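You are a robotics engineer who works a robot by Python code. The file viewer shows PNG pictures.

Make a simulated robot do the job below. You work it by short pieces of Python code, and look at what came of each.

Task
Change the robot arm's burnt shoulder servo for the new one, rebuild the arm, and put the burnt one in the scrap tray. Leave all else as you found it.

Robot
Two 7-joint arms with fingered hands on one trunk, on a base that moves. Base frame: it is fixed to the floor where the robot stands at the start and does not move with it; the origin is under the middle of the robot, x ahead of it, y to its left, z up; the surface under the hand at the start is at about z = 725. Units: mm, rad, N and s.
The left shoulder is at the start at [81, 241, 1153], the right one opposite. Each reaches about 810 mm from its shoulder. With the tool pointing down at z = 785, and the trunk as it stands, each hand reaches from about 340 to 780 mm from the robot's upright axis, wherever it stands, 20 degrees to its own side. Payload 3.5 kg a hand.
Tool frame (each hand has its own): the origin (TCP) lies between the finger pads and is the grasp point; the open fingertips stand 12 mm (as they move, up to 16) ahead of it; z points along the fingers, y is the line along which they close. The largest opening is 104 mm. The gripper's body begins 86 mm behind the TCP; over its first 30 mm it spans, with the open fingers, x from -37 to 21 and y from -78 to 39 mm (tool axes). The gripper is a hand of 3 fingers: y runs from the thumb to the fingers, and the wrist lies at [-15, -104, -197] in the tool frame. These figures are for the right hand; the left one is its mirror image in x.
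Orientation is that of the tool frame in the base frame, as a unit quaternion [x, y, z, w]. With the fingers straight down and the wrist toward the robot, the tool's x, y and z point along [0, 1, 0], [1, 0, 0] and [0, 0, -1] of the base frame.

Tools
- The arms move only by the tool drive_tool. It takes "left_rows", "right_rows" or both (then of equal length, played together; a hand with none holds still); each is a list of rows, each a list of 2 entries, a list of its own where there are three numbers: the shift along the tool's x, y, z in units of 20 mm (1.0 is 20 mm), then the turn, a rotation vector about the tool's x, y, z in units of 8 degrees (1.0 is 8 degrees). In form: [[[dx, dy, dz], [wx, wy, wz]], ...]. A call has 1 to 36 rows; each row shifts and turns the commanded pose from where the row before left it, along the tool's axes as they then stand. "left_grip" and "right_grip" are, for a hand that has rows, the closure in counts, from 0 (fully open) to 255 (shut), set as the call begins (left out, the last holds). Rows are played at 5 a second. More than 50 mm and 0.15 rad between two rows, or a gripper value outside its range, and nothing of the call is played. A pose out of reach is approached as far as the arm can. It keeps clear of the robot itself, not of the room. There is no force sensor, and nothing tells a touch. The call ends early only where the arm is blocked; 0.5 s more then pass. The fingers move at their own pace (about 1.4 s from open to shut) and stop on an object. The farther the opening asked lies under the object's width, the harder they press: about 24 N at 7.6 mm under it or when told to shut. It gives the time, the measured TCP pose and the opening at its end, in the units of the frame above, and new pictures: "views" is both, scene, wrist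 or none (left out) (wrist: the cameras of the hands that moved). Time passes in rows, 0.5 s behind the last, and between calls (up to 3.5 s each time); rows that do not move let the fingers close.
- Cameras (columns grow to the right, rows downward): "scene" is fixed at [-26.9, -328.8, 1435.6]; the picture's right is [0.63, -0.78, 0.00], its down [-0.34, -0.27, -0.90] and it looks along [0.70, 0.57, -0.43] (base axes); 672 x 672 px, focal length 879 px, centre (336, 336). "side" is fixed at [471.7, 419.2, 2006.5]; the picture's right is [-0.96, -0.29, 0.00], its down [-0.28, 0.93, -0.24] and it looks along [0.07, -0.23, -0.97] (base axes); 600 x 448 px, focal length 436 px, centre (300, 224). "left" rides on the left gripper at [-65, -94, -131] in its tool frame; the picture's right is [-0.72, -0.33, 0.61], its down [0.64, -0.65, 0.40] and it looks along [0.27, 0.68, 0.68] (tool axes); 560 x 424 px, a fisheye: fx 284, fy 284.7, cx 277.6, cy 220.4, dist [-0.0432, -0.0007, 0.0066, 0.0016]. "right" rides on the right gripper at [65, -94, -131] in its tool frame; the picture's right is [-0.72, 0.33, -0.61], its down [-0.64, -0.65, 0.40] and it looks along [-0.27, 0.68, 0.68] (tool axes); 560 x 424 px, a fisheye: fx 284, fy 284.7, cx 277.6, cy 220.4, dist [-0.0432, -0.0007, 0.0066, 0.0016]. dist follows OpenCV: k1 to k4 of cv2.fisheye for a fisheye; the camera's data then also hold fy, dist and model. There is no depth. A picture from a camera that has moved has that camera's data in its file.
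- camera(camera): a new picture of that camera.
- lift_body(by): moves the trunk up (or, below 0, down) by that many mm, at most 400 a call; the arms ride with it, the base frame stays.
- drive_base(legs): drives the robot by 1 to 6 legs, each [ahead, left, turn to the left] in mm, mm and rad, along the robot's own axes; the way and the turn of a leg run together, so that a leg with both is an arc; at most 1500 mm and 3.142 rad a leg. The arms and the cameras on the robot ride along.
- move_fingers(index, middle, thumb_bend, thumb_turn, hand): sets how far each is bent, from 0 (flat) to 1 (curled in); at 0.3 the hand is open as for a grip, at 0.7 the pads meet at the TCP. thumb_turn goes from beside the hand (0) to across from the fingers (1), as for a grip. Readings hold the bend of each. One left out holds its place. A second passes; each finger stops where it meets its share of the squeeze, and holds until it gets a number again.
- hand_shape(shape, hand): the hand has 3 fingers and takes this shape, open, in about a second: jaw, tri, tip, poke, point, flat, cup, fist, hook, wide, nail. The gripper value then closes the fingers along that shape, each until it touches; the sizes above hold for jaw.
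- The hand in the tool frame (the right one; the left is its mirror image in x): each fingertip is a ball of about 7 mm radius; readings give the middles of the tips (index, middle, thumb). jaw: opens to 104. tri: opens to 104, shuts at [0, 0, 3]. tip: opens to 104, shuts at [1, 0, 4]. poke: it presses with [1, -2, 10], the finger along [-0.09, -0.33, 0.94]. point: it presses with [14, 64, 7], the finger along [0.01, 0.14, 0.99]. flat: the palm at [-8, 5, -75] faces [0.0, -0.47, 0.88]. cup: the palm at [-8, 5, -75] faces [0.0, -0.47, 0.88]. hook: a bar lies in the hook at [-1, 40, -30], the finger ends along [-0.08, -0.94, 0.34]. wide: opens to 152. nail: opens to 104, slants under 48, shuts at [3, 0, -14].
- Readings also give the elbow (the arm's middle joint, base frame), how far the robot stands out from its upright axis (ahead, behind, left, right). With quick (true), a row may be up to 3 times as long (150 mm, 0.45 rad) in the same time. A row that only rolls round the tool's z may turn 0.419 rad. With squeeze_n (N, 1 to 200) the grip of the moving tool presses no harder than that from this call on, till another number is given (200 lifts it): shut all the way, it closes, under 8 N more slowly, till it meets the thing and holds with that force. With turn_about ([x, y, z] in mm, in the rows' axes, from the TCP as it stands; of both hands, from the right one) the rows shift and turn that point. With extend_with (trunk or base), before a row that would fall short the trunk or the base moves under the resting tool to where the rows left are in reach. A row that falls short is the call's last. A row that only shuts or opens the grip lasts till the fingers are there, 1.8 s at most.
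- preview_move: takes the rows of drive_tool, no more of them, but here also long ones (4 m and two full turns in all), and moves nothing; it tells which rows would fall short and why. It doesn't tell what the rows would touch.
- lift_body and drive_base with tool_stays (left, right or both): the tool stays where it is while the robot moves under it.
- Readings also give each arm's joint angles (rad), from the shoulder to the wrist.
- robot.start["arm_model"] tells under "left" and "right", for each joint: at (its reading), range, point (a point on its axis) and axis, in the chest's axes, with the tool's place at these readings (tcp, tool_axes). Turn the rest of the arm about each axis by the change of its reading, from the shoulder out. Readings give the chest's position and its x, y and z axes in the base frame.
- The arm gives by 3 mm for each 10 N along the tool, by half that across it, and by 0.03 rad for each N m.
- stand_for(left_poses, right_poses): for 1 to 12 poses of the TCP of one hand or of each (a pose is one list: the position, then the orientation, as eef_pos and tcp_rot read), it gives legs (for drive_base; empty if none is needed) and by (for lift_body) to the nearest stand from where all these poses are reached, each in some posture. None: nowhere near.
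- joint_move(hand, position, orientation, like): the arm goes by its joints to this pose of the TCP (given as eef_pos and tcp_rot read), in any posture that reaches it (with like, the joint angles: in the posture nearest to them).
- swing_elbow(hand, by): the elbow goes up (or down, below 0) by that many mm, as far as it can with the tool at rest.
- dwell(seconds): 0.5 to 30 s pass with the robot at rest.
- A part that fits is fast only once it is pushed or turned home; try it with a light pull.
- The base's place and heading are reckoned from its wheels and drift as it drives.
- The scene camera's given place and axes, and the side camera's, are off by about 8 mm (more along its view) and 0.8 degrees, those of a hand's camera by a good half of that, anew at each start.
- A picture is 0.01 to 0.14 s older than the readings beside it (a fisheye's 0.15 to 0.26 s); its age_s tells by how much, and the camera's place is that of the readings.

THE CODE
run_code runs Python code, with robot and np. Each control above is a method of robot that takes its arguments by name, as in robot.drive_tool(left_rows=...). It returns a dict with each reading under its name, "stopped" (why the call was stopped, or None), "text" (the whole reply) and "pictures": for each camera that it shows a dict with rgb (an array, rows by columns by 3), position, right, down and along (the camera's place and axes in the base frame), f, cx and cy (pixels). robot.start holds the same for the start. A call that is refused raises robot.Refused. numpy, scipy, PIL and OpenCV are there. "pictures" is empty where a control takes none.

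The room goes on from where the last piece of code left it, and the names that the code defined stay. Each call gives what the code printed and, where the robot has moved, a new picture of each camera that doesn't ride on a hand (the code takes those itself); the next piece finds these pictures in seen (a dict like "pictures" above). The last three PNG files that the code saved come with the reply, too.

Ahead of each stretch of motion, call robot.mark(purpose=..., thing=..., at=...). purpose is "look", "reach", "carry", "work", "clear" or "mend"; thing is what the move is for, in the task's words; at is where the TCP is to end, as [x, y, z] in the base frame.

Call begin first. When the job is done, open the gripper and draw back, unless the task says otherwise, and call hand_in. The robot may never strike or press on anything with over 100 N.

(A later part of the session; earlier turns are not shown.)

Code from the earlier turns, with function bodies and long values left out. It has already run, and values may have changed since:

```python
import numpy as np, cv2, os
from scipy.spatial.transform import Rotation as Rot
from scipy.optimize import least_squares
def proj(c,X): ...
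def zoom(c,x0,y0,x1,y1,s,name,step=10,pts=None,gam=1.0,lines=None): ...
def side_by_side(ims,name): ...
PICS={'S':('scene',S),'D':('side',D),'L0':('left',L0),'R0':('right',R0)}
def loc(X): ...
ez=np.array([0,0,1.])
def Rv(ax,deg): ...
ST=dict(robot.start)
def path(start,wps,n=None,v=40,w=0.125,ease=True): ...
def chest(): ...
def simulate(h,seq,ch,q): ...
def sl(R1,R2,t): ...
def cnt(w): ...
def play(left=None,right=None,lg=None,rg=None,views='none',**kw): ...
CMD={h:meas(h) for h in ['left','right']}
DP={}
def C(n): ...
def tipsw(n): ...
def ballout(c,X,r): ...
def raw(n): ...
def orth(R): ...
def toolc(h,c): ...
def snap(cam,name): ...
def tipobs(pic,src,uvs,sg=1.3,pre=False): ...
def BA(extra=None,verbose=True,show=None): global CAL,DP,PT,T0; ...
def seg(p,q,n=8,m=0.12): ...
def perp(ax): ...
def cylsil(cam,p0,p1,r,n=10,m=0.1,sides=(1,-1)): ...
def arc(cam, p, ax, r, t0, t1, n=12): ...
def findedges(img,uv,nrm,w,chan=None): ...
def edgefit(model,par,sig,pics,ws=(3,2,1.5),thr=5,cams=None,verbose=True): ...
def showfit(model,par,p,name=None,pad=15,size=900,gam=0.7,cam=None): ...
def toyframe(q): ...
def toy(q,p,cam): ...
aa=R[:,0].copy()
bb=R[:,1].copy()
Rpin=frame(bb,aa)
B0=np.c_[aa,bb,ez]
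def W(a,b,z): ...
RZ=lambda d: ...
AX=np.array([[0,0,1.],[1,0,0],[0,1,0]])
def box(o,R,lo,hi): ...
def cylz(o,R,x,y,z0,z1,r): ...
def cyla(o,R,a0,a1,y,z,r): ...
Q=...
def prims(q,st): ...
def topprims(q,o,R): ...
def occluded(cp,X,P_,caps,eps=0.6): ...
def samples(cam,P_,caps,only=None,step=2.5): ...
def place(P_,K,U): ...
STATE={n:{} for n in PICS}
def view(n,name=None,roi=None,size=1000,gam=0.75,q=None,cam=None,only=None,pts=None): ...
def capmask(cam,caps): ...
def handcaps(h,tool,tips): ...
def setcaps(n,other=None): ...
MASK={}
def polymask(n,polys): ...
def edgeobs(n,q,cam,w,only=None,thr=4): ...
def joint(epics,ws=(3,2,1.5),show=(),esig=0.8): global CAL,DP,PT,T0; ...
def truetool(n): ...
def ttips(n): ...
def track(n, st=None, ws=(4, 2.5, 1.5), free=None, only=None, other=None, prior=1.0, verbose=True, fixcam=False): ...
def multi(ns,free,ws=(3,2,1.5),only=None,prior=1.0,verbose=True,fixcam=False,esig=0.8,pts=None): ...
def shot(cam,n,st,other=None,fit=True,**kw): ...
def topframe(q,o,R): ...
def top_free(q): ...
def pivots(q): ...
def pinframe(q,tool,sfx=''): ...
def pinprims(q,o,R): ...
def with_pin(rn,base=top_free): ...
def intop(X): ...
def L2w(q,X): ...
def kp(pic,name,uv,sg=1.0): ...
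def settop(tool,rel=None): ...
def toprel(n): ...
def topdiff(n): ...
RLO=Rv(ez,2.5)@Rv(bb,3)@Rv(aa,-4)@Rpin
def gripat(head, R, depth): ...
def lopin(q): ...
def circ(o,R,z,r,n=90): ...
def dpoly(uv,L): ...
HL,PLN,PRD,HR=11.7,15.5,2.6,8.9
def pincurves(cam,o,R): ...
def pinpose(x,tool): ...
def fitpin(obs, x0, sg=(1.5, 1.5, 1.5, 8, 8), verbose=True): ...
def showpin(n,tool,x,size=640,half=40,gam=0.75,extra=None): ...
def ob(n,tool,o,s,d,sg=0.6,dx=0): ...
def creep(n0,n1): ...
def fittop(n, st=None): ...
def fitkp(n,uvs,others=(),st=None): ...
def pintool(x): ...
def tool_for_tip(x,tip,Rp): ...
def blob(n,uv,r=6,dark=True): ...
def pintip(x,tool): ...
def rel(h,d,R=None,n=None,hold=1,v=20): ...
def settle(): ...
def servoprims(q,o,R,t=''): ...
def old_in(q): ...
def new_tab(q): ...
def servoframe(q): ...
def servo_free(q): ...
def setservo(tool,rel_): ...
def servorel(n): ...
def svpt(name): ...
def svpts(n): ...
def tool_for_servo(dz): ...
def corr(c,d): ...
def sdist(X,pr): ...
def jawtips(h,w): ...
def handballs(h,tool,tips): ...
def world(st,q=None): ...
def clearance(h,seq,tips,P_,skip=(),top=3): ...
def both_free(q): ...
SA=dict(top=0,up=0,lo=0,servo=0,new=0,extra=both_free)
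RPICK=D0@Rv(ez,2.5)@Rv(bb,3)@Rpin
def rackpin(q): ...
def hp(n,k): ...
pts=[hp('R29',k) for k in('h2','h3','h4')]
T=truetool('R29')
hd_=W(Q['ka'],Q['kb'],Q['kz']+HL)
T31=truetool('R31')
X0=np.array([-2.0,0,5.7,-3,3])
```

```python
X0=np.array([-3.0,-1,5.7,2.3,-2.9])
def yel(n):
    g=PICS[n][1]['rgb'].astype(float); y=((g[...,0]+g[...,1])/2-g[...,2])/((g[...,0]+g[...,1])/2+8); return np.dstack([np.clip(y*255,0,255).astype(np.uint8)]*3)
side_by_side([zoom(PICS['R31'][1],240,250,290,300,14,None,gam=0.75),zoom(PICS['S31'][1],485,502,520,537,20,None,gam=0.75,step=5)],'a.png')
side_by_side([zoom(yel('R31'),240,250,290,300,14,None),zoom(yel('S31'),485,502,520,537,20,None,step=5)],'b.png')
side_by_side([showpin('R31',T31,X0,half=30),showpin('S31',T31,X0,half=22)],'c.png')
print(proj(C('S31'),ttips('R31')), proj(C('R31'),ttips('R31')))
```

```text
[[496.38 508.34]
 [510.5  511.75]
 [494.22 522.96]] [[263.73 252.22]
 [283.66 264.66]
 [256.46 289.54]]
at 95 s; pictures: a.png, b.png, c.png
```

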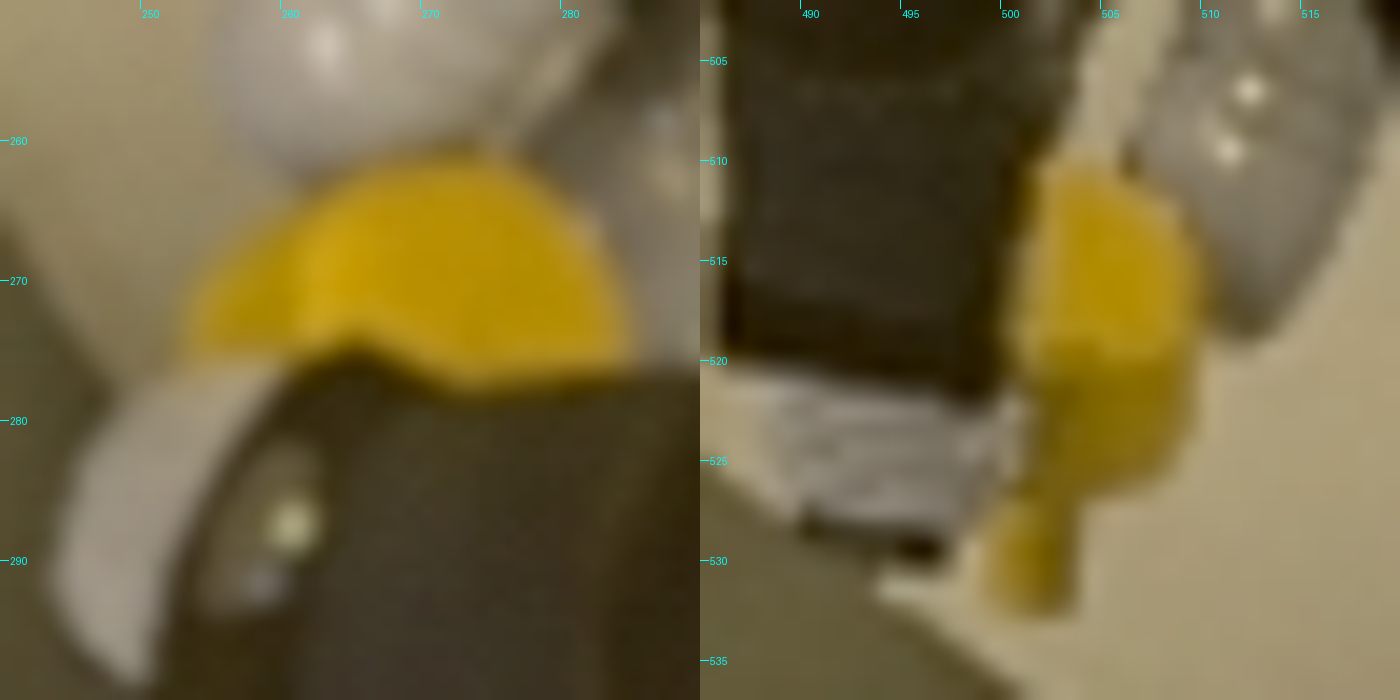

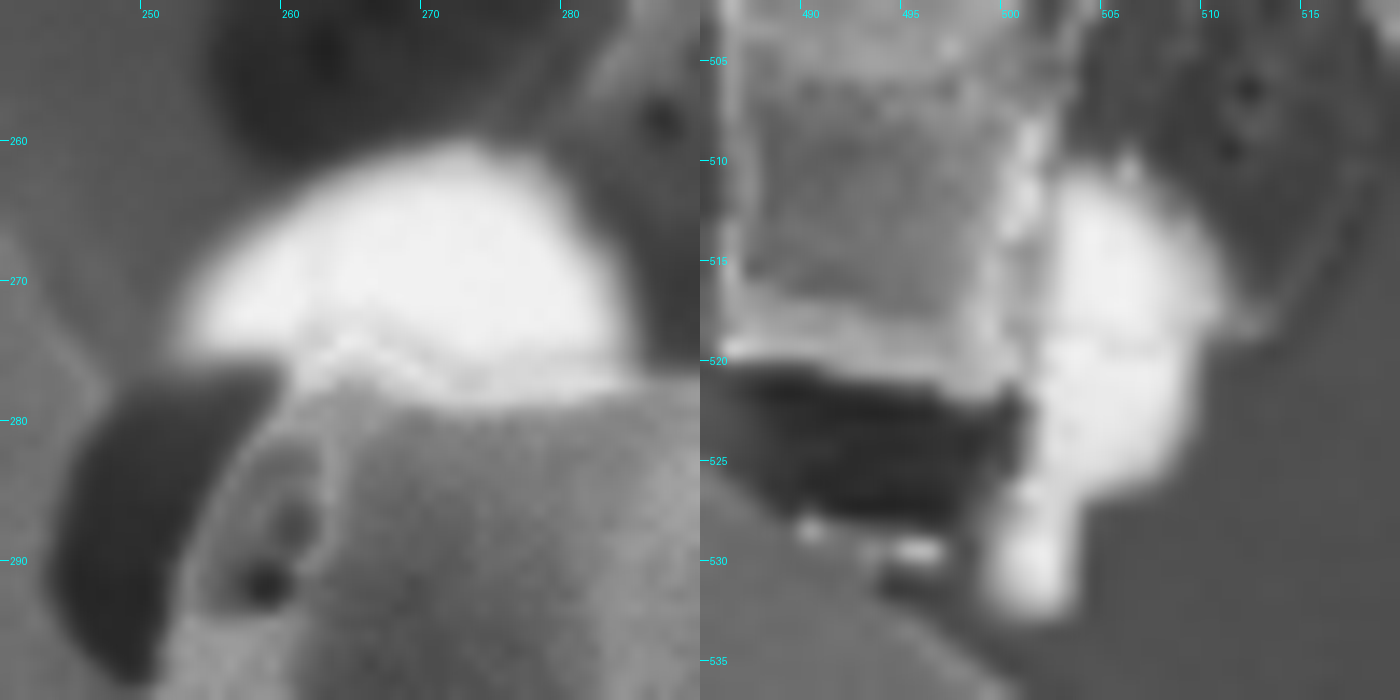

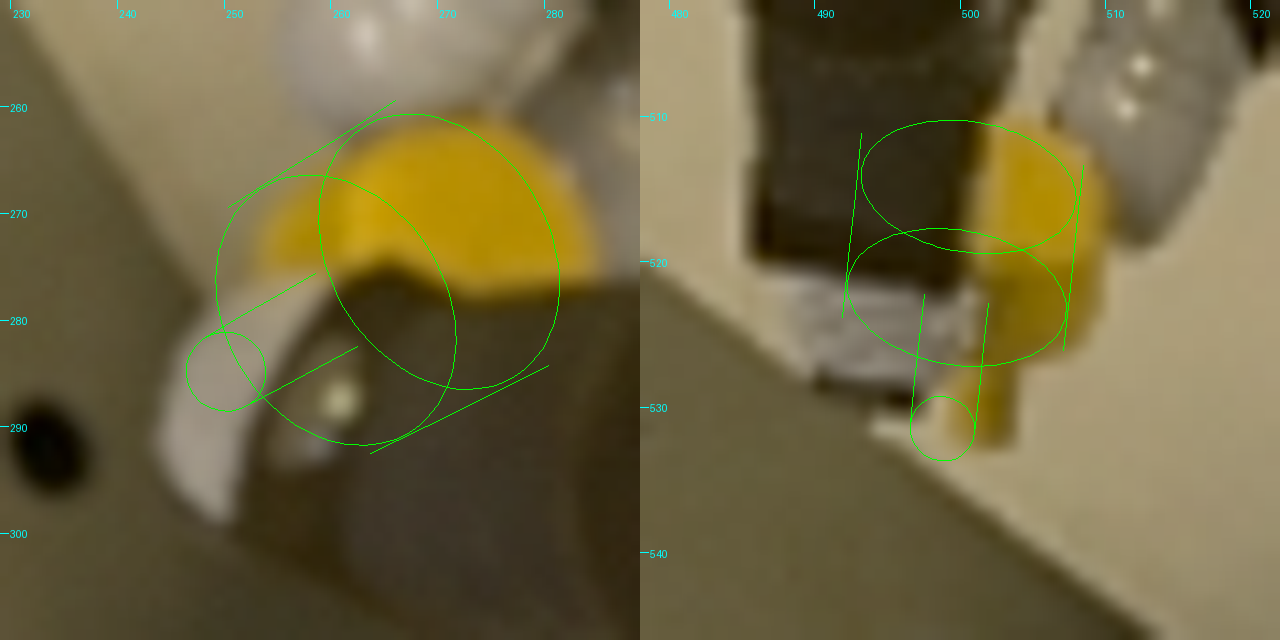

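```python
OBR31=ob('R31',T31,(240,250),14,dict(face=[(380,168),(440,153),(500,163),(560,205),(605,275),(628,350),(300,262),(297,320)],inner=[(184,340),(200,295)],side=[(250,238),(290,212)]))
OBS31=ob('S31',T31,(485,502),20,dict(face=[(1070,166),(1130,180),(1185,220),(1203,265),(1120,345),(1170,330)],side=[(1198,340),(1193,400)],inner=[(1165,470),(1120,492)],shaft=[(1078,530),(1076,580),(990,560)],tip=[(1030,618)]),sg=0.4,dx=700)
def fitpin2(obs,x0,sg,shift={},tips=None,tsig=1.0):
    # as fitpin, with a free picture shift for far cameras and the fingertips' distance to the head's axis
    x0=np.array(x0,float); cams={o[0]:C(o[0]) for o in obs}; sk=list(shift)
    def f(y):
        x=y[:5]; r=list((x-x0)/np.array(sg)); cv={}; sh={k:y[5+2*i:7+2*i] for i,k in enumerate(sk)}
        for k in sk: r+=list(sh[k]/shift[k])
        for n,tool,kind,uv,s in obs:
            o,R=pinpose(x,tool); uv=np.array(uv,float)+sh.get(n,0)
            if kind=='end': r+=list((proj(cams[n],o+R[:,2]*(HL+PLN))[0]-uv)/s)
            elif kind=='headc': r+=list((proj(cams[n],o+R[:,2]*HL/2)[0]-uv)/s)
            else:
                if n not in cv: cv[n]=pincurves(cams[n],o,R)
                r.append(min(dpoly(uv,L) for L in cv[n][kind])/s)
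        if tips is not None:
            o,R=pinpose(x,(np.zeros(3),np.eye(3))); d=np.linalg.norm(((np.array(tips)-o)@R)[:,:2],axis=1); r+=list((d-d.mean())/tsig)
        return np.array(r)
    y0=np.r_[x0,np.zeros(2*len(sk))]; s=least_squares(f,y0,x_scale=np.r_[sg,np.ones(2*len(sk))],loss='soft_l1',f_scale=2); cov=np.linalg.pinv(s.jac.T@s.jac)[:5,:5]; x=s.x[:5]
    tp=lambda x:pintool(x)[0]; J=np.array([(tp(x+1e-3*e)-tp(x))/1e-3 for e in np.eye(5)]).T
    print('pin',x,'sd',np.sqrt(np.diag(cov)),'tip in tool',tp(x),'sd',np.sqrt(np.diag(J@cov@J.T)),'shift',s.x[5:],'res',s.fun[5:].round(1)); return x
from scipy.optimize import least_squares
tp31=np.mean([[[6.3,12.4,4.1],[-11.4,13.9,3.8],[1.3,-17.8,3.2]],PICS['R31'][1]['tips']],0)
X31=fitpin2(OBR31,X0,(2,2,1.5,8,8))
X31=fitpin2(OBR31+OBS31,X0,(2,2,1.5,8,8),shift={'S31':0.8})
X31=fitpin2(OBR31+OBS31,X0,(2,2,1.5,8,8),shift={'S31':0.8},tips=PICS['R31'][1]['tips'],tsig=1.2)
side_by_side([showpin('R31',T31,X31,half=30),showpin('S31',T31,X31,half=22)],'c.png')
```

```text
pin [-4.83  0.08  4.85 -3.05 -6.03] sd [0.57 0.99 1.25 3.59 1.73] tip in tool [-7.07  1.22 26.05] sd [0.89 1.8  1.24] shift [] res [0.5 0.  0.5 0.3 0.3 0.  0.2 0.1 0.1 0.1 0.  0. ]
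pin [-4.92  0.26  5.16 -1.83 -4.39] sd [0.41 0.73 0.92 1.46 0.89] tip in tool [-6.55  0.94 26.44] sd [0.54 0.91 0.92] shift [-0.16 -0.26] res [-0.2 -0.3  0.3  0.   0.5  0.5  0.   0.2  0.8  0.8  0.4  0.4  0.2  0.1  0.5  0.1  0.4  0.6  0.3  0.8  0.2  0.4  0.1  0.2  0.3  0.3  0.   0.1]
pin [-4.85  0.14  5.01 -1.82 -4.39] sd [0.33 0.54 0.71 1.46 0.89] tip in tool [-6.48  0.82 26.29] sd [0.47 0.78 0.71] shift [-0.24 -0.31] res [-0.3 -0.4  0.3  0.   0.5  0.5  0.   0.2  0.8  0.8  0.4  0.5  0.2  0.1  0.5  0.1  0.4  0.6  0.3  0.8  0.2  0.4  0.1  0.2  0.3  0.3  0.   0.1  0.5 -0.5 -0. ]
at 95 s; pictures: c.png
```

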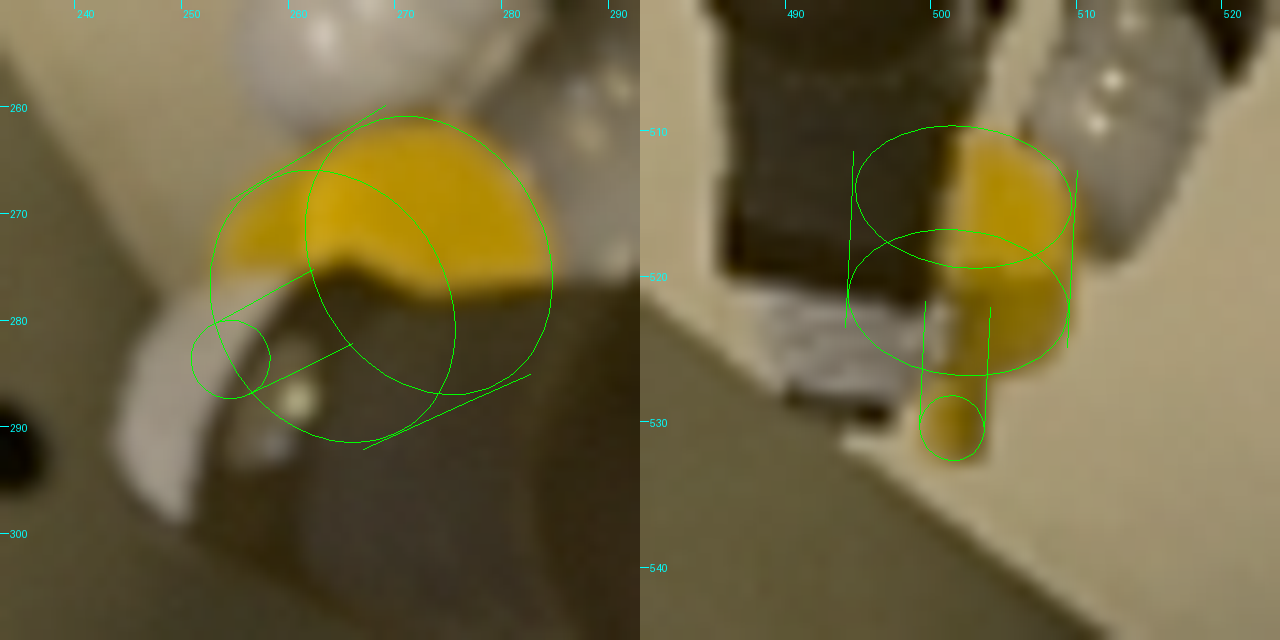

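```python
HOLELO=W(Q['a0']-Q['sa'],Q['b0'],Q['zlo'])
hovL=tool_for_tip(X31,HOLELO-aa*5,Rv(aa,-4)@Rpin)
print(loc(hovL[0]),'vs RLO',B0.T@np.degrees(Rot.from_matrix(hovL[1]@RLO.T).as_rotvec()))
R0_=CMD['right'][1]; Rh=hovL[1]
seq=path(CMD['right'],[(W(140,-52,850),sl(R0_,Rh,0.22)),(W(30,-45,880),sl(R0_,Rh,0.55)),(W(-55,-18,852),sl(R0_,Rh,0.88)),(hovL[0]-aa*10+ez*8,sl(R0_,Rh,0.99)),hovL])
simulate('right',seq,chest(),ST['right_joint angles'])
Pw=world(SA); clearance('right',seq,PICS['R31'][1]['tips'],Pw)
print([round(min(float(sdist(pintip(X31,t)[0][None],pr)[0]) for pr in Pw.values()),1) for t in seq])
clearance('right',[(hovL[0]+aa*21,Rh)],PICS['R31'][1]['tips'],Pw,top=6)
```

```text
[-51.56   0.91 809.49] vs RLO [-0.08  1.26 -4.62]
0 [185. -48. 805.] [ 1.25  0.88 -2.01  1.39  0.34 -0.3   1.4 ] e0 el [ -56. -254. 1191.] wr [  90. -117.  996.]
1 [175. -50. 819.] [ 1.18  0.95 -1.88  1.52  0.26 -0.41  1.32] e0 el [ -71. -273. 1188.] wr [  71. -114. 1006.]
2 [161. -51. 835.] [ 1.1   1.02 -1.76  1.67  0.12 -0.53  1.26] e0 el [ -88. -291. 1184.] wr [  44. -109. 1017.]
3 [144. -52. 847.] [ 1.01  1.07 -1.68  1.79 -0.01 -0.63  1.21] e0 el [-103. -304. 1180.] wr [  16. -106. 1022.]
4 [126. -52. 857.] [ 0.91  1.11 -1.61  1.9  -0.16 -0.71  1.18] e0 el [-118. -314. 1176.] wr [ -15. -104. 1023.]
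5 [103. -52. 865.] [ 0.81  1.14 -1.57  2.01 -0.31 -0.8   1.14] e0 el [-132. -323. 1171.] wr [ -48. -101. 1022.]
6 [ 79. -51. 872.] [ 0.7   1.16 -1.54  2.1  -0.47 -0.89  1.1 ] e0 el [-146. -329. 1166.] wr [ -83.  -99. 1019.]
7 [ 55. -48. 878.] [ 0.6   1.17 -1.52  2.16 -0.63 -0.97  1.05] e0 el [-158. -333. 1159.] wr [-117.  -98. 1012.]
8 [ 33. -46. 880.] [ 0.49  1.15 -1.51  2.19 -0.79 -1.03  0.99] e0 el [-170. -335. 1149.] wr [-147.  -97. 1003.]
9 [ 13. -42. 879.] [ 0.39  1.13 -1.5   2.18 -0.95 -1.08  0.93] e0 el [-182. -334. 1138.] wr [-174.  -97.  989.]
10 [ -9. -38. 875.] [ 0.3   1.1  -1.5   2.16 -1.11 -1.12  0.87] e0 el [-196. -332. 1125.] wr [-202.  -98.  973.]
11 [-29. -34. 870.] [ 0.21  1.06 -1.49  2.11 -1.26 -1.14  0.82] e0 el [-209. -329. 1112.] wr [-226.  -99.  954.]
12 [-46. -27. 862.] [ 0.14  1.01 -1.49  2.03 -1.4  -1.15  0.77] e0 el [-222. -323. 1099.] wr [-245.  -99.  933.]
13 [-55. -18. 852.] [ 0.1   0.96 -1.47  1.94 -1.52 -1.14  0.73] e0 el [-231. -315. 1086.] wr [-255.  -98.  911.]
14 [-60.  -5. 834.] [ 0.08  0.87 -1.46  1.81 -1.63 -1.13  0.71] e0 el [-239. -299. 1068.] wr [-260.  -93.  881.]
15 [-61.   1. 816.] [ 0.07  0.82 -1.46  1.68 -1.72 -1.12  0.73] e0 el [-243. -287. 1056.] wr [-260.  -94.  854.]
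16 [-52.   1. 809.] [ 0.08  0.8  -1.43  1.63 -1.74 -1.1   0.76] e0 el [-242. -283. 1053.] wr [-250.  -95.  847.]
0 [185. -48. 805.] [(45.9, 'rack', 'thumb'), (65.5, 'table', 'thumb'), (77.2, 'hf', 'cam')]
1 [175. -50. 819.] [(59.3, 'rack', 'thumb'), (74.7, 'hf', 'cam'), (74.8, 'sv', 'cam')]
2 [161. -51. 835.] [(73.7, 'sv', 'cam'), (74.6, 'hf', 'cam'), (76.9, 'rack', 'thumb')]
3 [144. -52. 847.] [(74.0, 'sv', 'cam'), (76.0, 'hn', 'cam'), (76.9, 'hf', 'cam')]
4 [126. -52. 857.] [(72.4, 'sv', 'cam'), (73.1, 'hn', 'cam'), (81.7, 'hf', 'thumb')]
5 [103. -52. 865.] [(67.6, 'hf', 'thumb'), (68.4, 'sv', 'thumb'), (77.8, 'hn', 'cam')]
6 [ 79. -51. 872.] [(57.2, 'sv', 'thumb'), (57.6, 'hf', 'thumb'), (68.8, 'sock', 'thumb')]
7 [ 55. -48. 878.] [(39.9, 'hf', 'index'), (41.7, 'sv', 'index'), (55.4, 'sock', 'index')]
8 [ 33. -46. 880.] [(27.0, 'hf', 'index'), (27.2, 'sv', 'index'), (45.5, 'sock', 'index')]
9 [ 13. -42. 879.] [(20.3, 'sv', 'index'), (21.8, 'hf', 'index'), (28.9, 'hn', 'index')]
10 [ -9. -38. 875.] [(14.5, 'sv', 'index'), (15.3, 'hn', 'index'), (24.8, 'hf', 'index')]
11 [-29. -34. 870.] [(10.5, 'hn', 'index'), (10.7, 'sv', 'index'), (28.8, 'sock', 'index')]
12 [-46. -27. 862.] [(16.6, 'hn', 'index'), (19.6, 'sv', 'index'), (27.3, 'sock', 'index')]
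13 [-55. -18. 852.] [(22.3, 'hn', 'middle'), (25.6, 'sv', 'middle'), (28.2, 'sock', 'index')]
14 [-60.  -5. 834.] [(24.6, '_hous', 'index'), (27.6, 'hn', 'middle'), (28.7, 'sock', 'index')]
15 [-61.   1. 816.] [(9.2, '_hous', 'index'), (24.3, 'table', 'cam'), (28.5, 'sock', 'middle')]
16 [-52.   1. 809.] [(-1.4, '_hous', 'index'), (15.0, 'table', 'cam'), (19.5, 'sock', 'middle')]
[32.2, 46.4, 63.6, 78.6, 92.9, 100.0, 89.1, 74.2, 59.0, 46.5, 37.4, 30.8, 22.2, 15.7, 14.2, 14.2, 5.0]
0 [-31.   1. 809.] [(-5.6, '_hous', 'index'), (-1.5, 'sock', 'middle'), (0.4, '_plate', 'index'), (3.5, 'sv', 'middle'), (8.7, 'hn', 'middle'), (13.1, 'table', 'cam')]
at 95 s; pictures: none, as the robot has not moved
```

```python
RPL=Rv(bb,4)@Rv(aa,1)@Rpin
hovL=tool_for_tip(X31,HOLELO-aa*5,RPL); Rh=hovL[1]
print(loc(hovL[0]),'vs RLO',B0.T@np.degrees(Rot.from_matrix(hovL[1]@RLO.T).as_rotvec()))
seq=path(CMD['right'],[(W(140,-52,850),sl(R0_,Rh,0.22)),(W(30,-48,884),sl(R0_,Rh,0.55)),(W(-58,-22,856),sl(R0_,Rh,0.88)),(hovL[0]-aa*10+ez*9,sl(R0_,Rh,0.99)),hovL])
Pw=world(SA); clearance('right',seq[8:],PICS['R31'][1]['tips'],Pw)
print([round(min(float(sdist(pintip(X31,t)[0][None],pr)[0]) for pr in Pw.values()),1) for t in seq])
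clearance('right',[(hovL[0]+aa*19,Rh)],PICS['R31'][1]['tips'],Pw,top=6)
print('as done before:'); clearance('right',[(W(-31.1,-0.2,811.85),RLO)],PICS['R31'][1]['tips'],Pw,top=6)
print([loc(hovL[0]+aa*19+Rh@np.array(t)) for t in PICS['R31'][1]['tips']])
side_by_side([zoom(PICS['R15'][1],170,190,330,350,4,None,gam=0.75),zoom(PICS['R14'][1],170,190,330,350,4,None,gam=0.75)],'a.png')
```

```text
[-51.8    1.29 811.36] vs RLO [ 4.75  5.45 -4.73]
0 [ 33. -48. 884.] [(33.0, 'sv', 'index'), (33.1, 'hf', 'index'), (50.4, 'sock', 'index')]
1 [ 11. -46. 883.] [(26.0, 'sv', 'index'), (27.6, 'hf', 'index'), (34.0, 'hn', 'index')]
2 [-11. -43. 879.] [(20.8, 'sv', 'index'), (21.9, 'hn', 'index'), (31.0, 'hf', 'index')]
3 [-33. -38. 873.] [(17.6, 'hn', 'index'), (17.9, 'sv', 'index'), (34.9, 'sock', 'index')]
4 [-50. -32. 866.] [(22.7, 'hn', 'index'), (25.3, 'sv', 'index'), (33.8, 'sock', 'index')]
5 [-58. -22. 856.] [(26.3, 'hn', 'middle'), (29.4, 'sv', 'middle'), (33.5, 'sock', 'index')]
6 [-62.  -5. 837.] [(28.5, '_hous', 'index'), (28.8, 'hn', 'middle'), (31.0, 'sock', 'index')]
7 [-60.   1. 818.] [(11.3, '_hous', 'index'), (27.3, 'sock', 'middle'), (28.8, 'table', 'cam')]
8 [-52.   1. 811.] [(1.3, '_hous', 'index'), (19.0, 'sock', 'middle'), (19.5, 'table', 'cam')]
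[32.1, 46.0, 63.1, 78.3, 93.4, 100.3, 90.6, 75.2, 61.0, 49.4, 41.9, 35.7, 27.9, 20.7, 15.9, 13.5, 5.0]
0 [-33.   1. 811.] [(-0.1, '_hous', 'index'), (0.0, 'sock', 'middle'), (4.1, '_plate', 'index'), (4.9, 'sv', 'middle'), (7.2, 'hn', 'middle'), (16.7, 'table', 'cam')]
as done before:
0 [-31.  -0. 812.] [(-3.3, '_hous', 'index'), (-1.2, 'sock', 'thumb'), (3.0, '_plate', 'index'), (4.2, 'sv', 'thumb'), (7.6, 'hn', 'middle'), (12.1, 'table', 'cam')]
[array([-30.  ,  12.7 , 804.69]), array([-27.87,  14.7 , 821.4 ]), array([-30.  , -13.3 , 810.77])]
at 95 s; pictures: a.png
```

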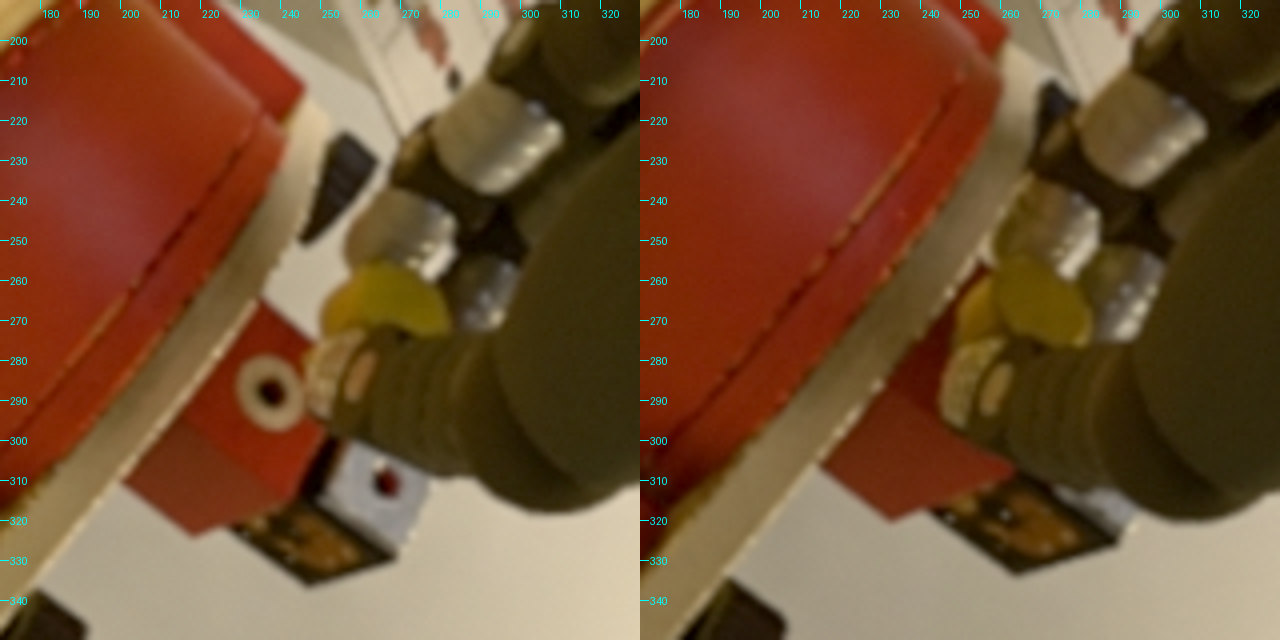

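```python
hovL=tool_for_tip(X31,HOLELO-aa*8,RPL); Rh=hovL[1]
seq=path(CMD['right'],[(W(140,-52,850),sl(R0_,Rh,0.22)),(W(30,-48,884),sl(R0_,Rh,0.55)),(W(-58,-22,856),sl(R0_,Rh,0.88)),(hovL[0]-aa*8+ez*10,sl(R0_,Rh,0.99)),hovL])
play(right=seq+[hovL]); settle()
shot('right','R32',SA); shot('left','L32',SA,other=['R32'],fit=False); shot('side','D32',SA,fit=False); shot('scene','S32',SA,other=['R32'],fit=False)
creep('L26','L32')
T32=truetool('R32')
side_by_side([view('R32',roi=(170,190,330,350),size=640),showpin('R32',T32,X31,half=30)],'a.png')
side_by_side([zoom(PICS['R32'][1],240,250,290,300,14,None,gam=0.75),zoom(PICS['L32'][1],305,335,365,395,11.6,None,gam=0.75)],'b.png')
```

```text
t 98.3 stopped None
right loc [-53.45  -0.38 812.  ] err(loc) [ 1.35 -1.68  0.64] rot err deg [-0.01 -0.36  0.03] w 13.6 tips [[4.4, 11.5, 3.4], [-10.4, 13.7, 3.0], [-0.1, -14.5, 3.3]] q [0.571, 0.75, -2.142, 1.67, -1.412, -1.473, 0.86] el [-152. -252. 1068.]
R32 tool(cam) [-55.57   0.94 812.99] minus cmd [-0.76 -0.35  1.63] rot [-0.05 -0.15  0.01] minus reading [-1.82  1.4   0.99]
R32 TCP [-55.16   0.49 811.85] -cmd [-0.35 -0.8   0.49] rot-cmd(loc) [ 0.05 -0.07 -0.03] dp [-1.07 -0.25 -0.17] sd [0.29 0.22 0.13] n 313
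{} median res 0.32 px
L32 tool(cam) [ -1.07 150.64 917.81] minus cmd [-1.07  0.64 -0.19] rot [-0.09 -0.06 -0.08] minus reading [-1.13 -0.18  0.11]
upper arm in the left picture, shift L26 -> L32 [(-3.2, 2.2, 0.99), (-1.1, 0.1, 0.99), (1.2, -0.9, 0.98)]
at 99 s; pictures: scene, side, a.png, b.png
```

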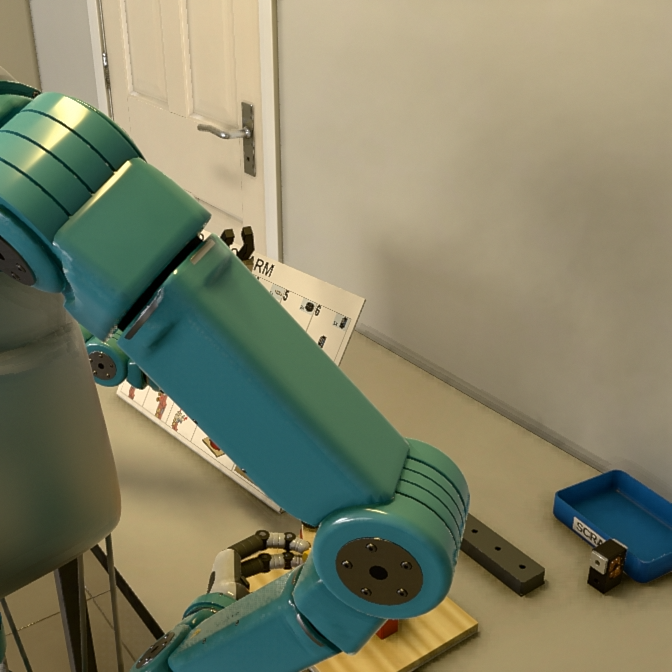

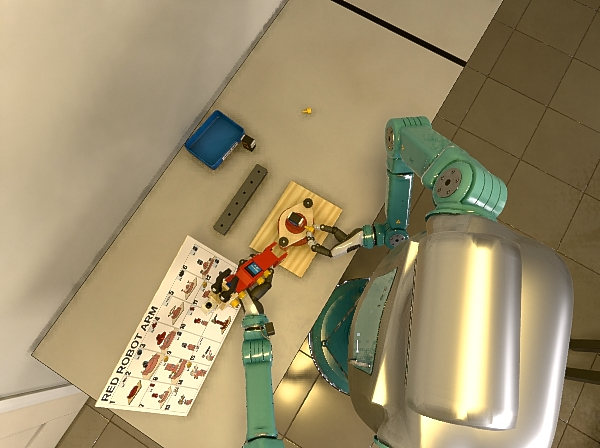

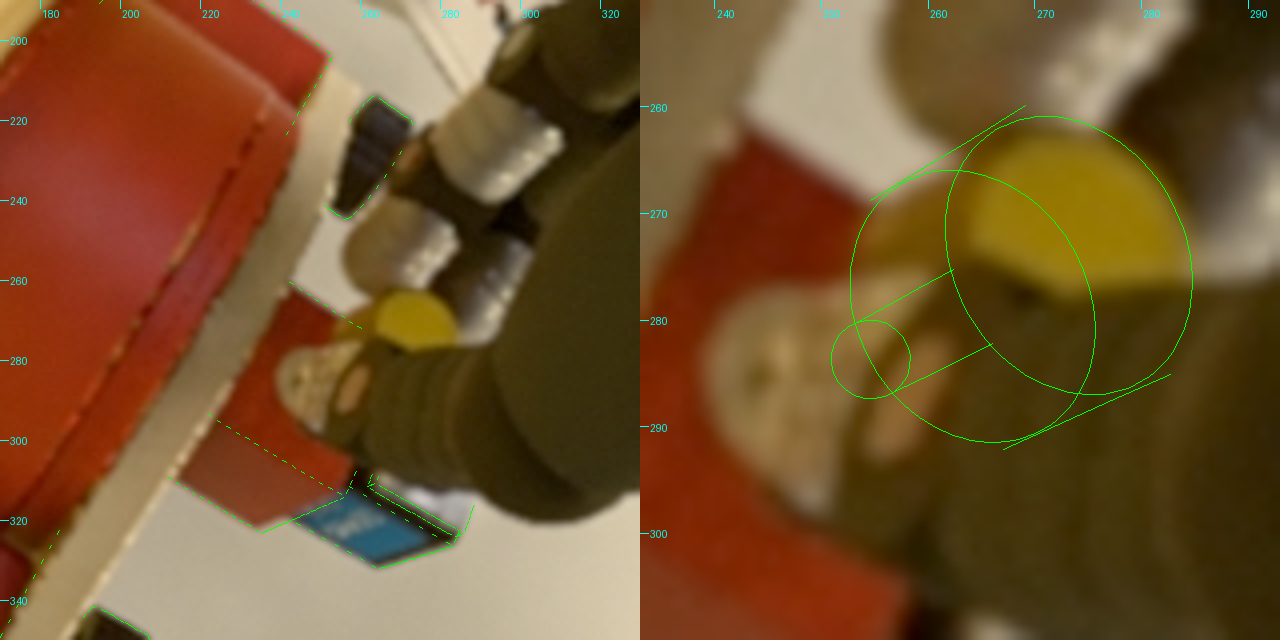

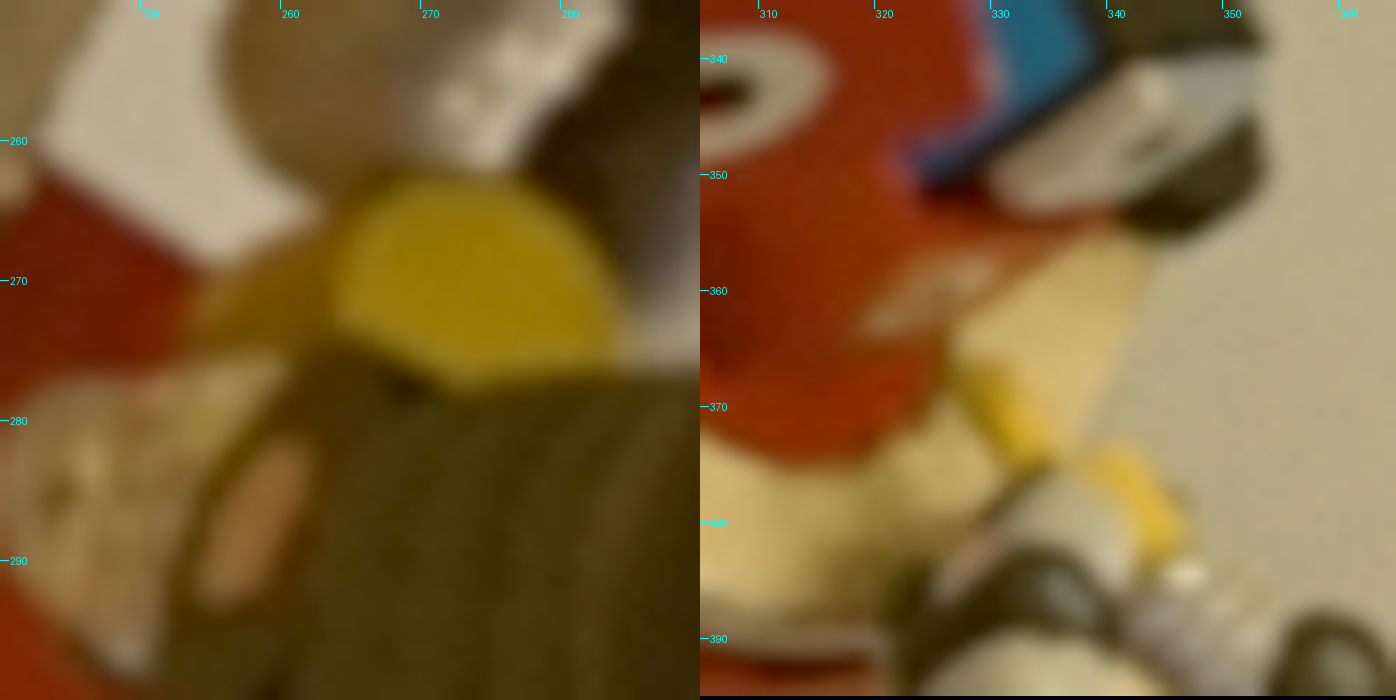

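```python
print('L26 dp',DP.get('L26'),'mask' ,'L26' in MASK, 'L15' in MASK)
FT=dict(ta=2,tb=2,tz=2,tra=2,trb=2,trz=2)
multi(['L32','R32'],FT); topdiff('L32')
OBR32=ob('R32',T32,(240,250),14,dict(face=[(400,176),(460,168),(520,176),(570,215),(607,275),(622,340),(332,290),(345,235)],inner=[(186,335),(205,290)],side=[(255,250),(300,226)]))
OBL32=ob('L32',T32,(305,335),11.6,dict(shaft=[(1005,382),(1040,425),(975,425),(1000,458)],tip=[(958,366)],side=[(1160,468),(1183,505)],inner=[(1120,442)]),sg=0.5,dx=700)
T32=truetool('R32')
X32a=fitpin2(OBR32,X31,(0.7,0.7,0.7,2,2))
X32=fitpin2(OBR32+OBL32,X31,(0.7,0.7,0.7,2,2),shift={'L32':0.5})
for X in(X31,X32a,X32): print('tip-hole',B0.T@(pintip(X,T32)[0]-HOLELO),'dir',B0.T@pintip(X,T32)[1])
hl_=[proj(C('L32'),circ(HOLELO,B0@AX,0,r_)) for r_ in(2.8,6.5)]; hr_=[proj(C('R32'),circ(HOLELO,B0@AX,0,r_)) for r_ in(2.8,6.5)]
side_by_side([showpin('R32',T32,X32,half=30,extra=hr_),showpin('L32',T32,X32,half=26,extra=hl_)],'a.png')
view('L32','b.png',roi=(220,300,370,420),size=900)
```

```text
L26 dp None mask False False
L32 TCP [ -0.94 150.54 917.65] -cmd [-0.94  0.54 -0.35] rot-cmd(loc) [-0.   -0.17 -0.22] dp [-0.21 -0.06  0.24] sd [0.49 0.47 0.43] n 467
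R32 TCP [-55.16   0.5  811.85] -cmd [-0.35 -0.8   0.49] rot-cmd(loc) [ 0.05 -0.07 -0.03] dp [-1.05 -0.26 -0.17] sd [0.29 0.22 0.13] n 312
{'ta': '-7.99±0.29', 'tb': '115.62±0.34', 'tz': '49.52±0.34', 'tra': '-52.01±0.10', 'trb': '4.97±0.20', 'trz': '-10.70±0.34'} median res 0.34 px
top in left hand: grip point moved [0.38 1.22 1.06] turned [-0.74 -0.78 -2.1 ]
pin [-5.49 -0.07  4.9  -1.03 -1.77] sd [0.28 0.43 0.54 1.83 1.44] tip in tool [-6.15  0.32 26.24] sd [0.64 0.82 0.54] shift [] res [0.1 0.3 0.8 0.6 0.1 1.1 0.9 0.5 0.7 0.6 0.5 0.5]
pin [-5.64  0.21  5.32 -2.6  -0.71] sd [0.25 0.36 0.44 1.66 1.23] tip in tool [-5.91  1.17 26.65] sd [0.56 0.7  0.44] shift [-0.04  0.48] res [-0.1  1.   0.4  0.   0.9  0.7  0.   1.   0.7  0.1  0.7  0.5  1.   0.7  1.2  0.2  0.2  0.2  1.   1.4  1.1  0.3]
tip-hole [-8.36 -0.81  0.52] dir [ 1.   -0.   -0.07]
tip-hole [-8.47 -1.3   0.19] dir [ 0.99 -0.01 -0.11]
tip-hole [-8.07 -0.45 -0.09] dir [ 0.99  0.01 -0.13]
at 99 s; pictures: a.png, b.png
```

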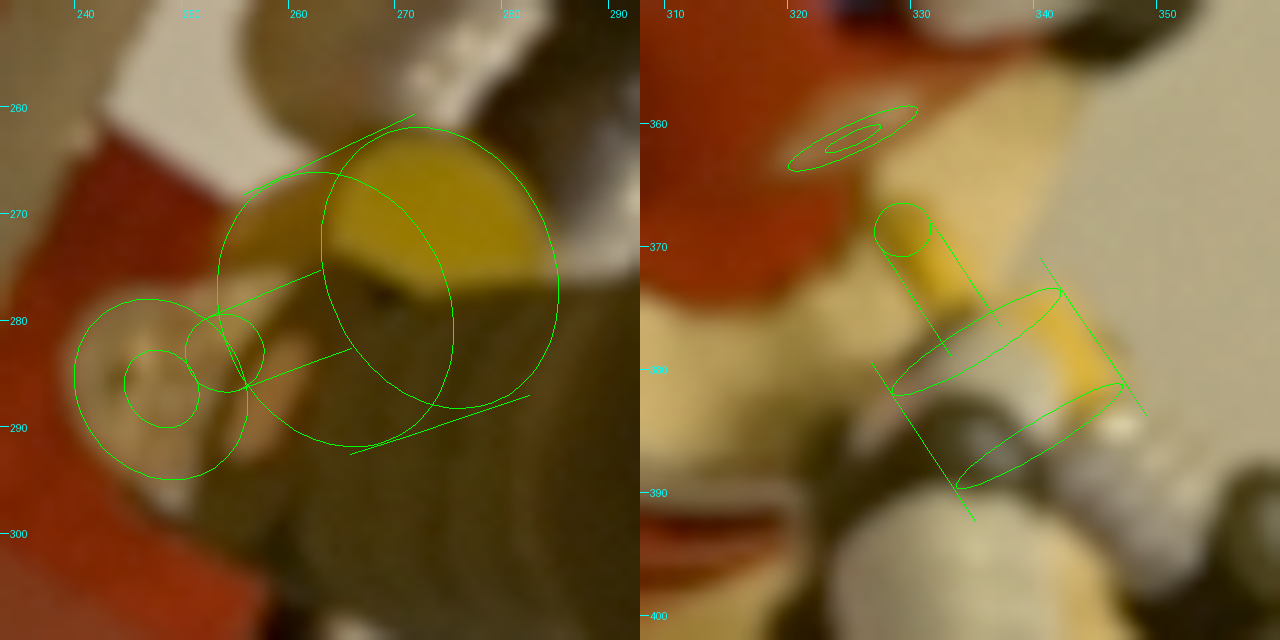

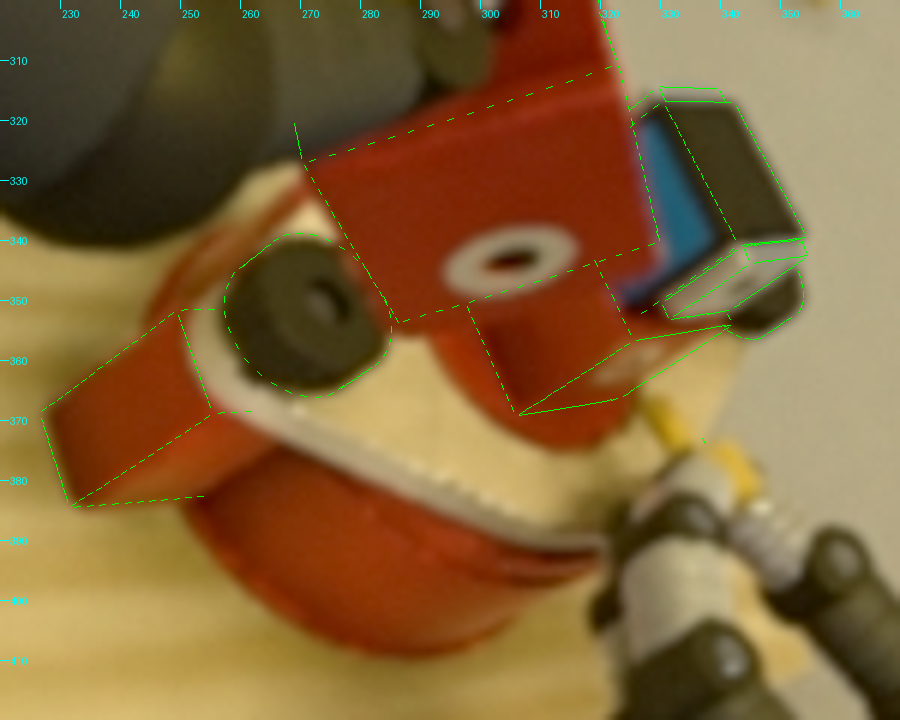

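```python
Xm=(X31+X32a+2*X32)/4; tip0,d0=pintip(Xm,T32); print(B0.T@(tip0-HOLELO),B0.T@d0)
def tipmove(h,tip0,tip1,D):
    p,R=CMD[h]; return tip1+D@(p-tip0),D@R
wps=[tipmove('right',tip0,HOLELO-aa*3,Rv(bb,-2)),tipmove('right',tip0,HOLELO+aa*0.5,Rv(bb,-2.5)),tipmove('right',tip0,HOLELO+aa*4,Rv(bb,-2.5)),tipmove('right',tip0,HOLELO+aa*7-ez*0.2,Rv(bb,-3)),tipmove('right',tip0,HOLELO+aa*9.5-ez*0.4,Rv(bb,-3))]
robot.mark(purpose='work',thing='lower shoulder pin',at=list(map(float,wps[-1][0])))
play(right=wps); settle()
shot('right','R33',SA); shot('left','L33',SA,other=['R33'],fit=False); multi(['L33','R33'],FT)
T33=truetool('R33')
print('tip-hole',B0.T@(pintip(Xm,T33)[0]-HOLELO))
hl_=[proj(C('L33'),circ(HOLELO,B0@AX,0,r_)) for r_ in(2.8,6.5)]; hr_=[proj(C('R33'),circ(HOLELO,B0@AX,0,r_)) for r_ in(2.8,6.5)]
side_by_side([showpin('R33',T33,Xm,half=30,extra=hr_),showpin('L33',T33,Xm,half=26,extra=hl_)],'a.png')
side_by_side([zoom(PICS['R33'][1],240,250,290,300,14,None,gam=0.75),zoom(PICS['L33'][1],305,335,365,395,11.6,None,gam=0.75)],'b.png')
```

```text
[-8.23 -0.76  0.13] [ 0.99  0.   -0.11]
t 100.3 stopped None
right loc [-36.95   0.87 809.1 ] err(loc) [-0.05 -1.18 -0.34] rot err deg [ 0.3   0.07 -0.07] w 12.5 tips [[4.6, 9.4, 3.5], [-10.3, 12.3, 3.2], [1.6, -12.4, 3.2]] q [0.574, 0.726, -2.122, 1.595, -1.424, -1.473, 0.894] el [-150. -246. 1065.]
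R33 tool(cam) [-37.88   1.73 809.21] minus cmd [-0.98 -0.32 -0.23] rot [ 0.39  0.16 -0.09] minus reading [-0.56 -0.18  0.31]
R33 TCP [-38.71   2.17 808.53] -cmd [-1.82  0.12 -0.9 ] rot-cmd(loc) [ 0.24  0.28 -0.09] dp [ 0.21 -0.89 -0.49] sd [0.27 0.21 0.14] n 274
{} median res 0.33 px
L33 tool(cam) [ -0.63 151.27 916.96] minus cmd [-0.63  1.27 -1.04] rot [ 0.04  0.07 -0.17] minus reading [-0.34  0.33 -0.64]
L33 TCP [ -1.04 150.34 916.86] -cmd [-1.04  0.34 -1.14] rot-cmd(loc) [ 0.01  0.07 -0.23] dp [0.62 0.52 0.36] sd [0.51 0.48 0.43] n 280
R33 TCP [-38.74   2.18 808.54] -cmd [-1.85  0.13 -0.89] rot-cmd(loc) [ 0.24  0.27 -0.1 ] dp [ 0.23 -0.92 -0.49] sd [0.27 0.21 0.14] n 277
{'ta': '-8.76±0.35', 'tb': '115.62±0.39', 'tz': '49.27±0.42', 'tra': '-51.87±0.11', 'trb': '4.29±0.43', 'trz': '-10.71±0.73'} median res 0.33 px
tip-hole [ 8.05  0.88 -1.92]
at 101 s; pictures: scene, side, a.png, b.png
```

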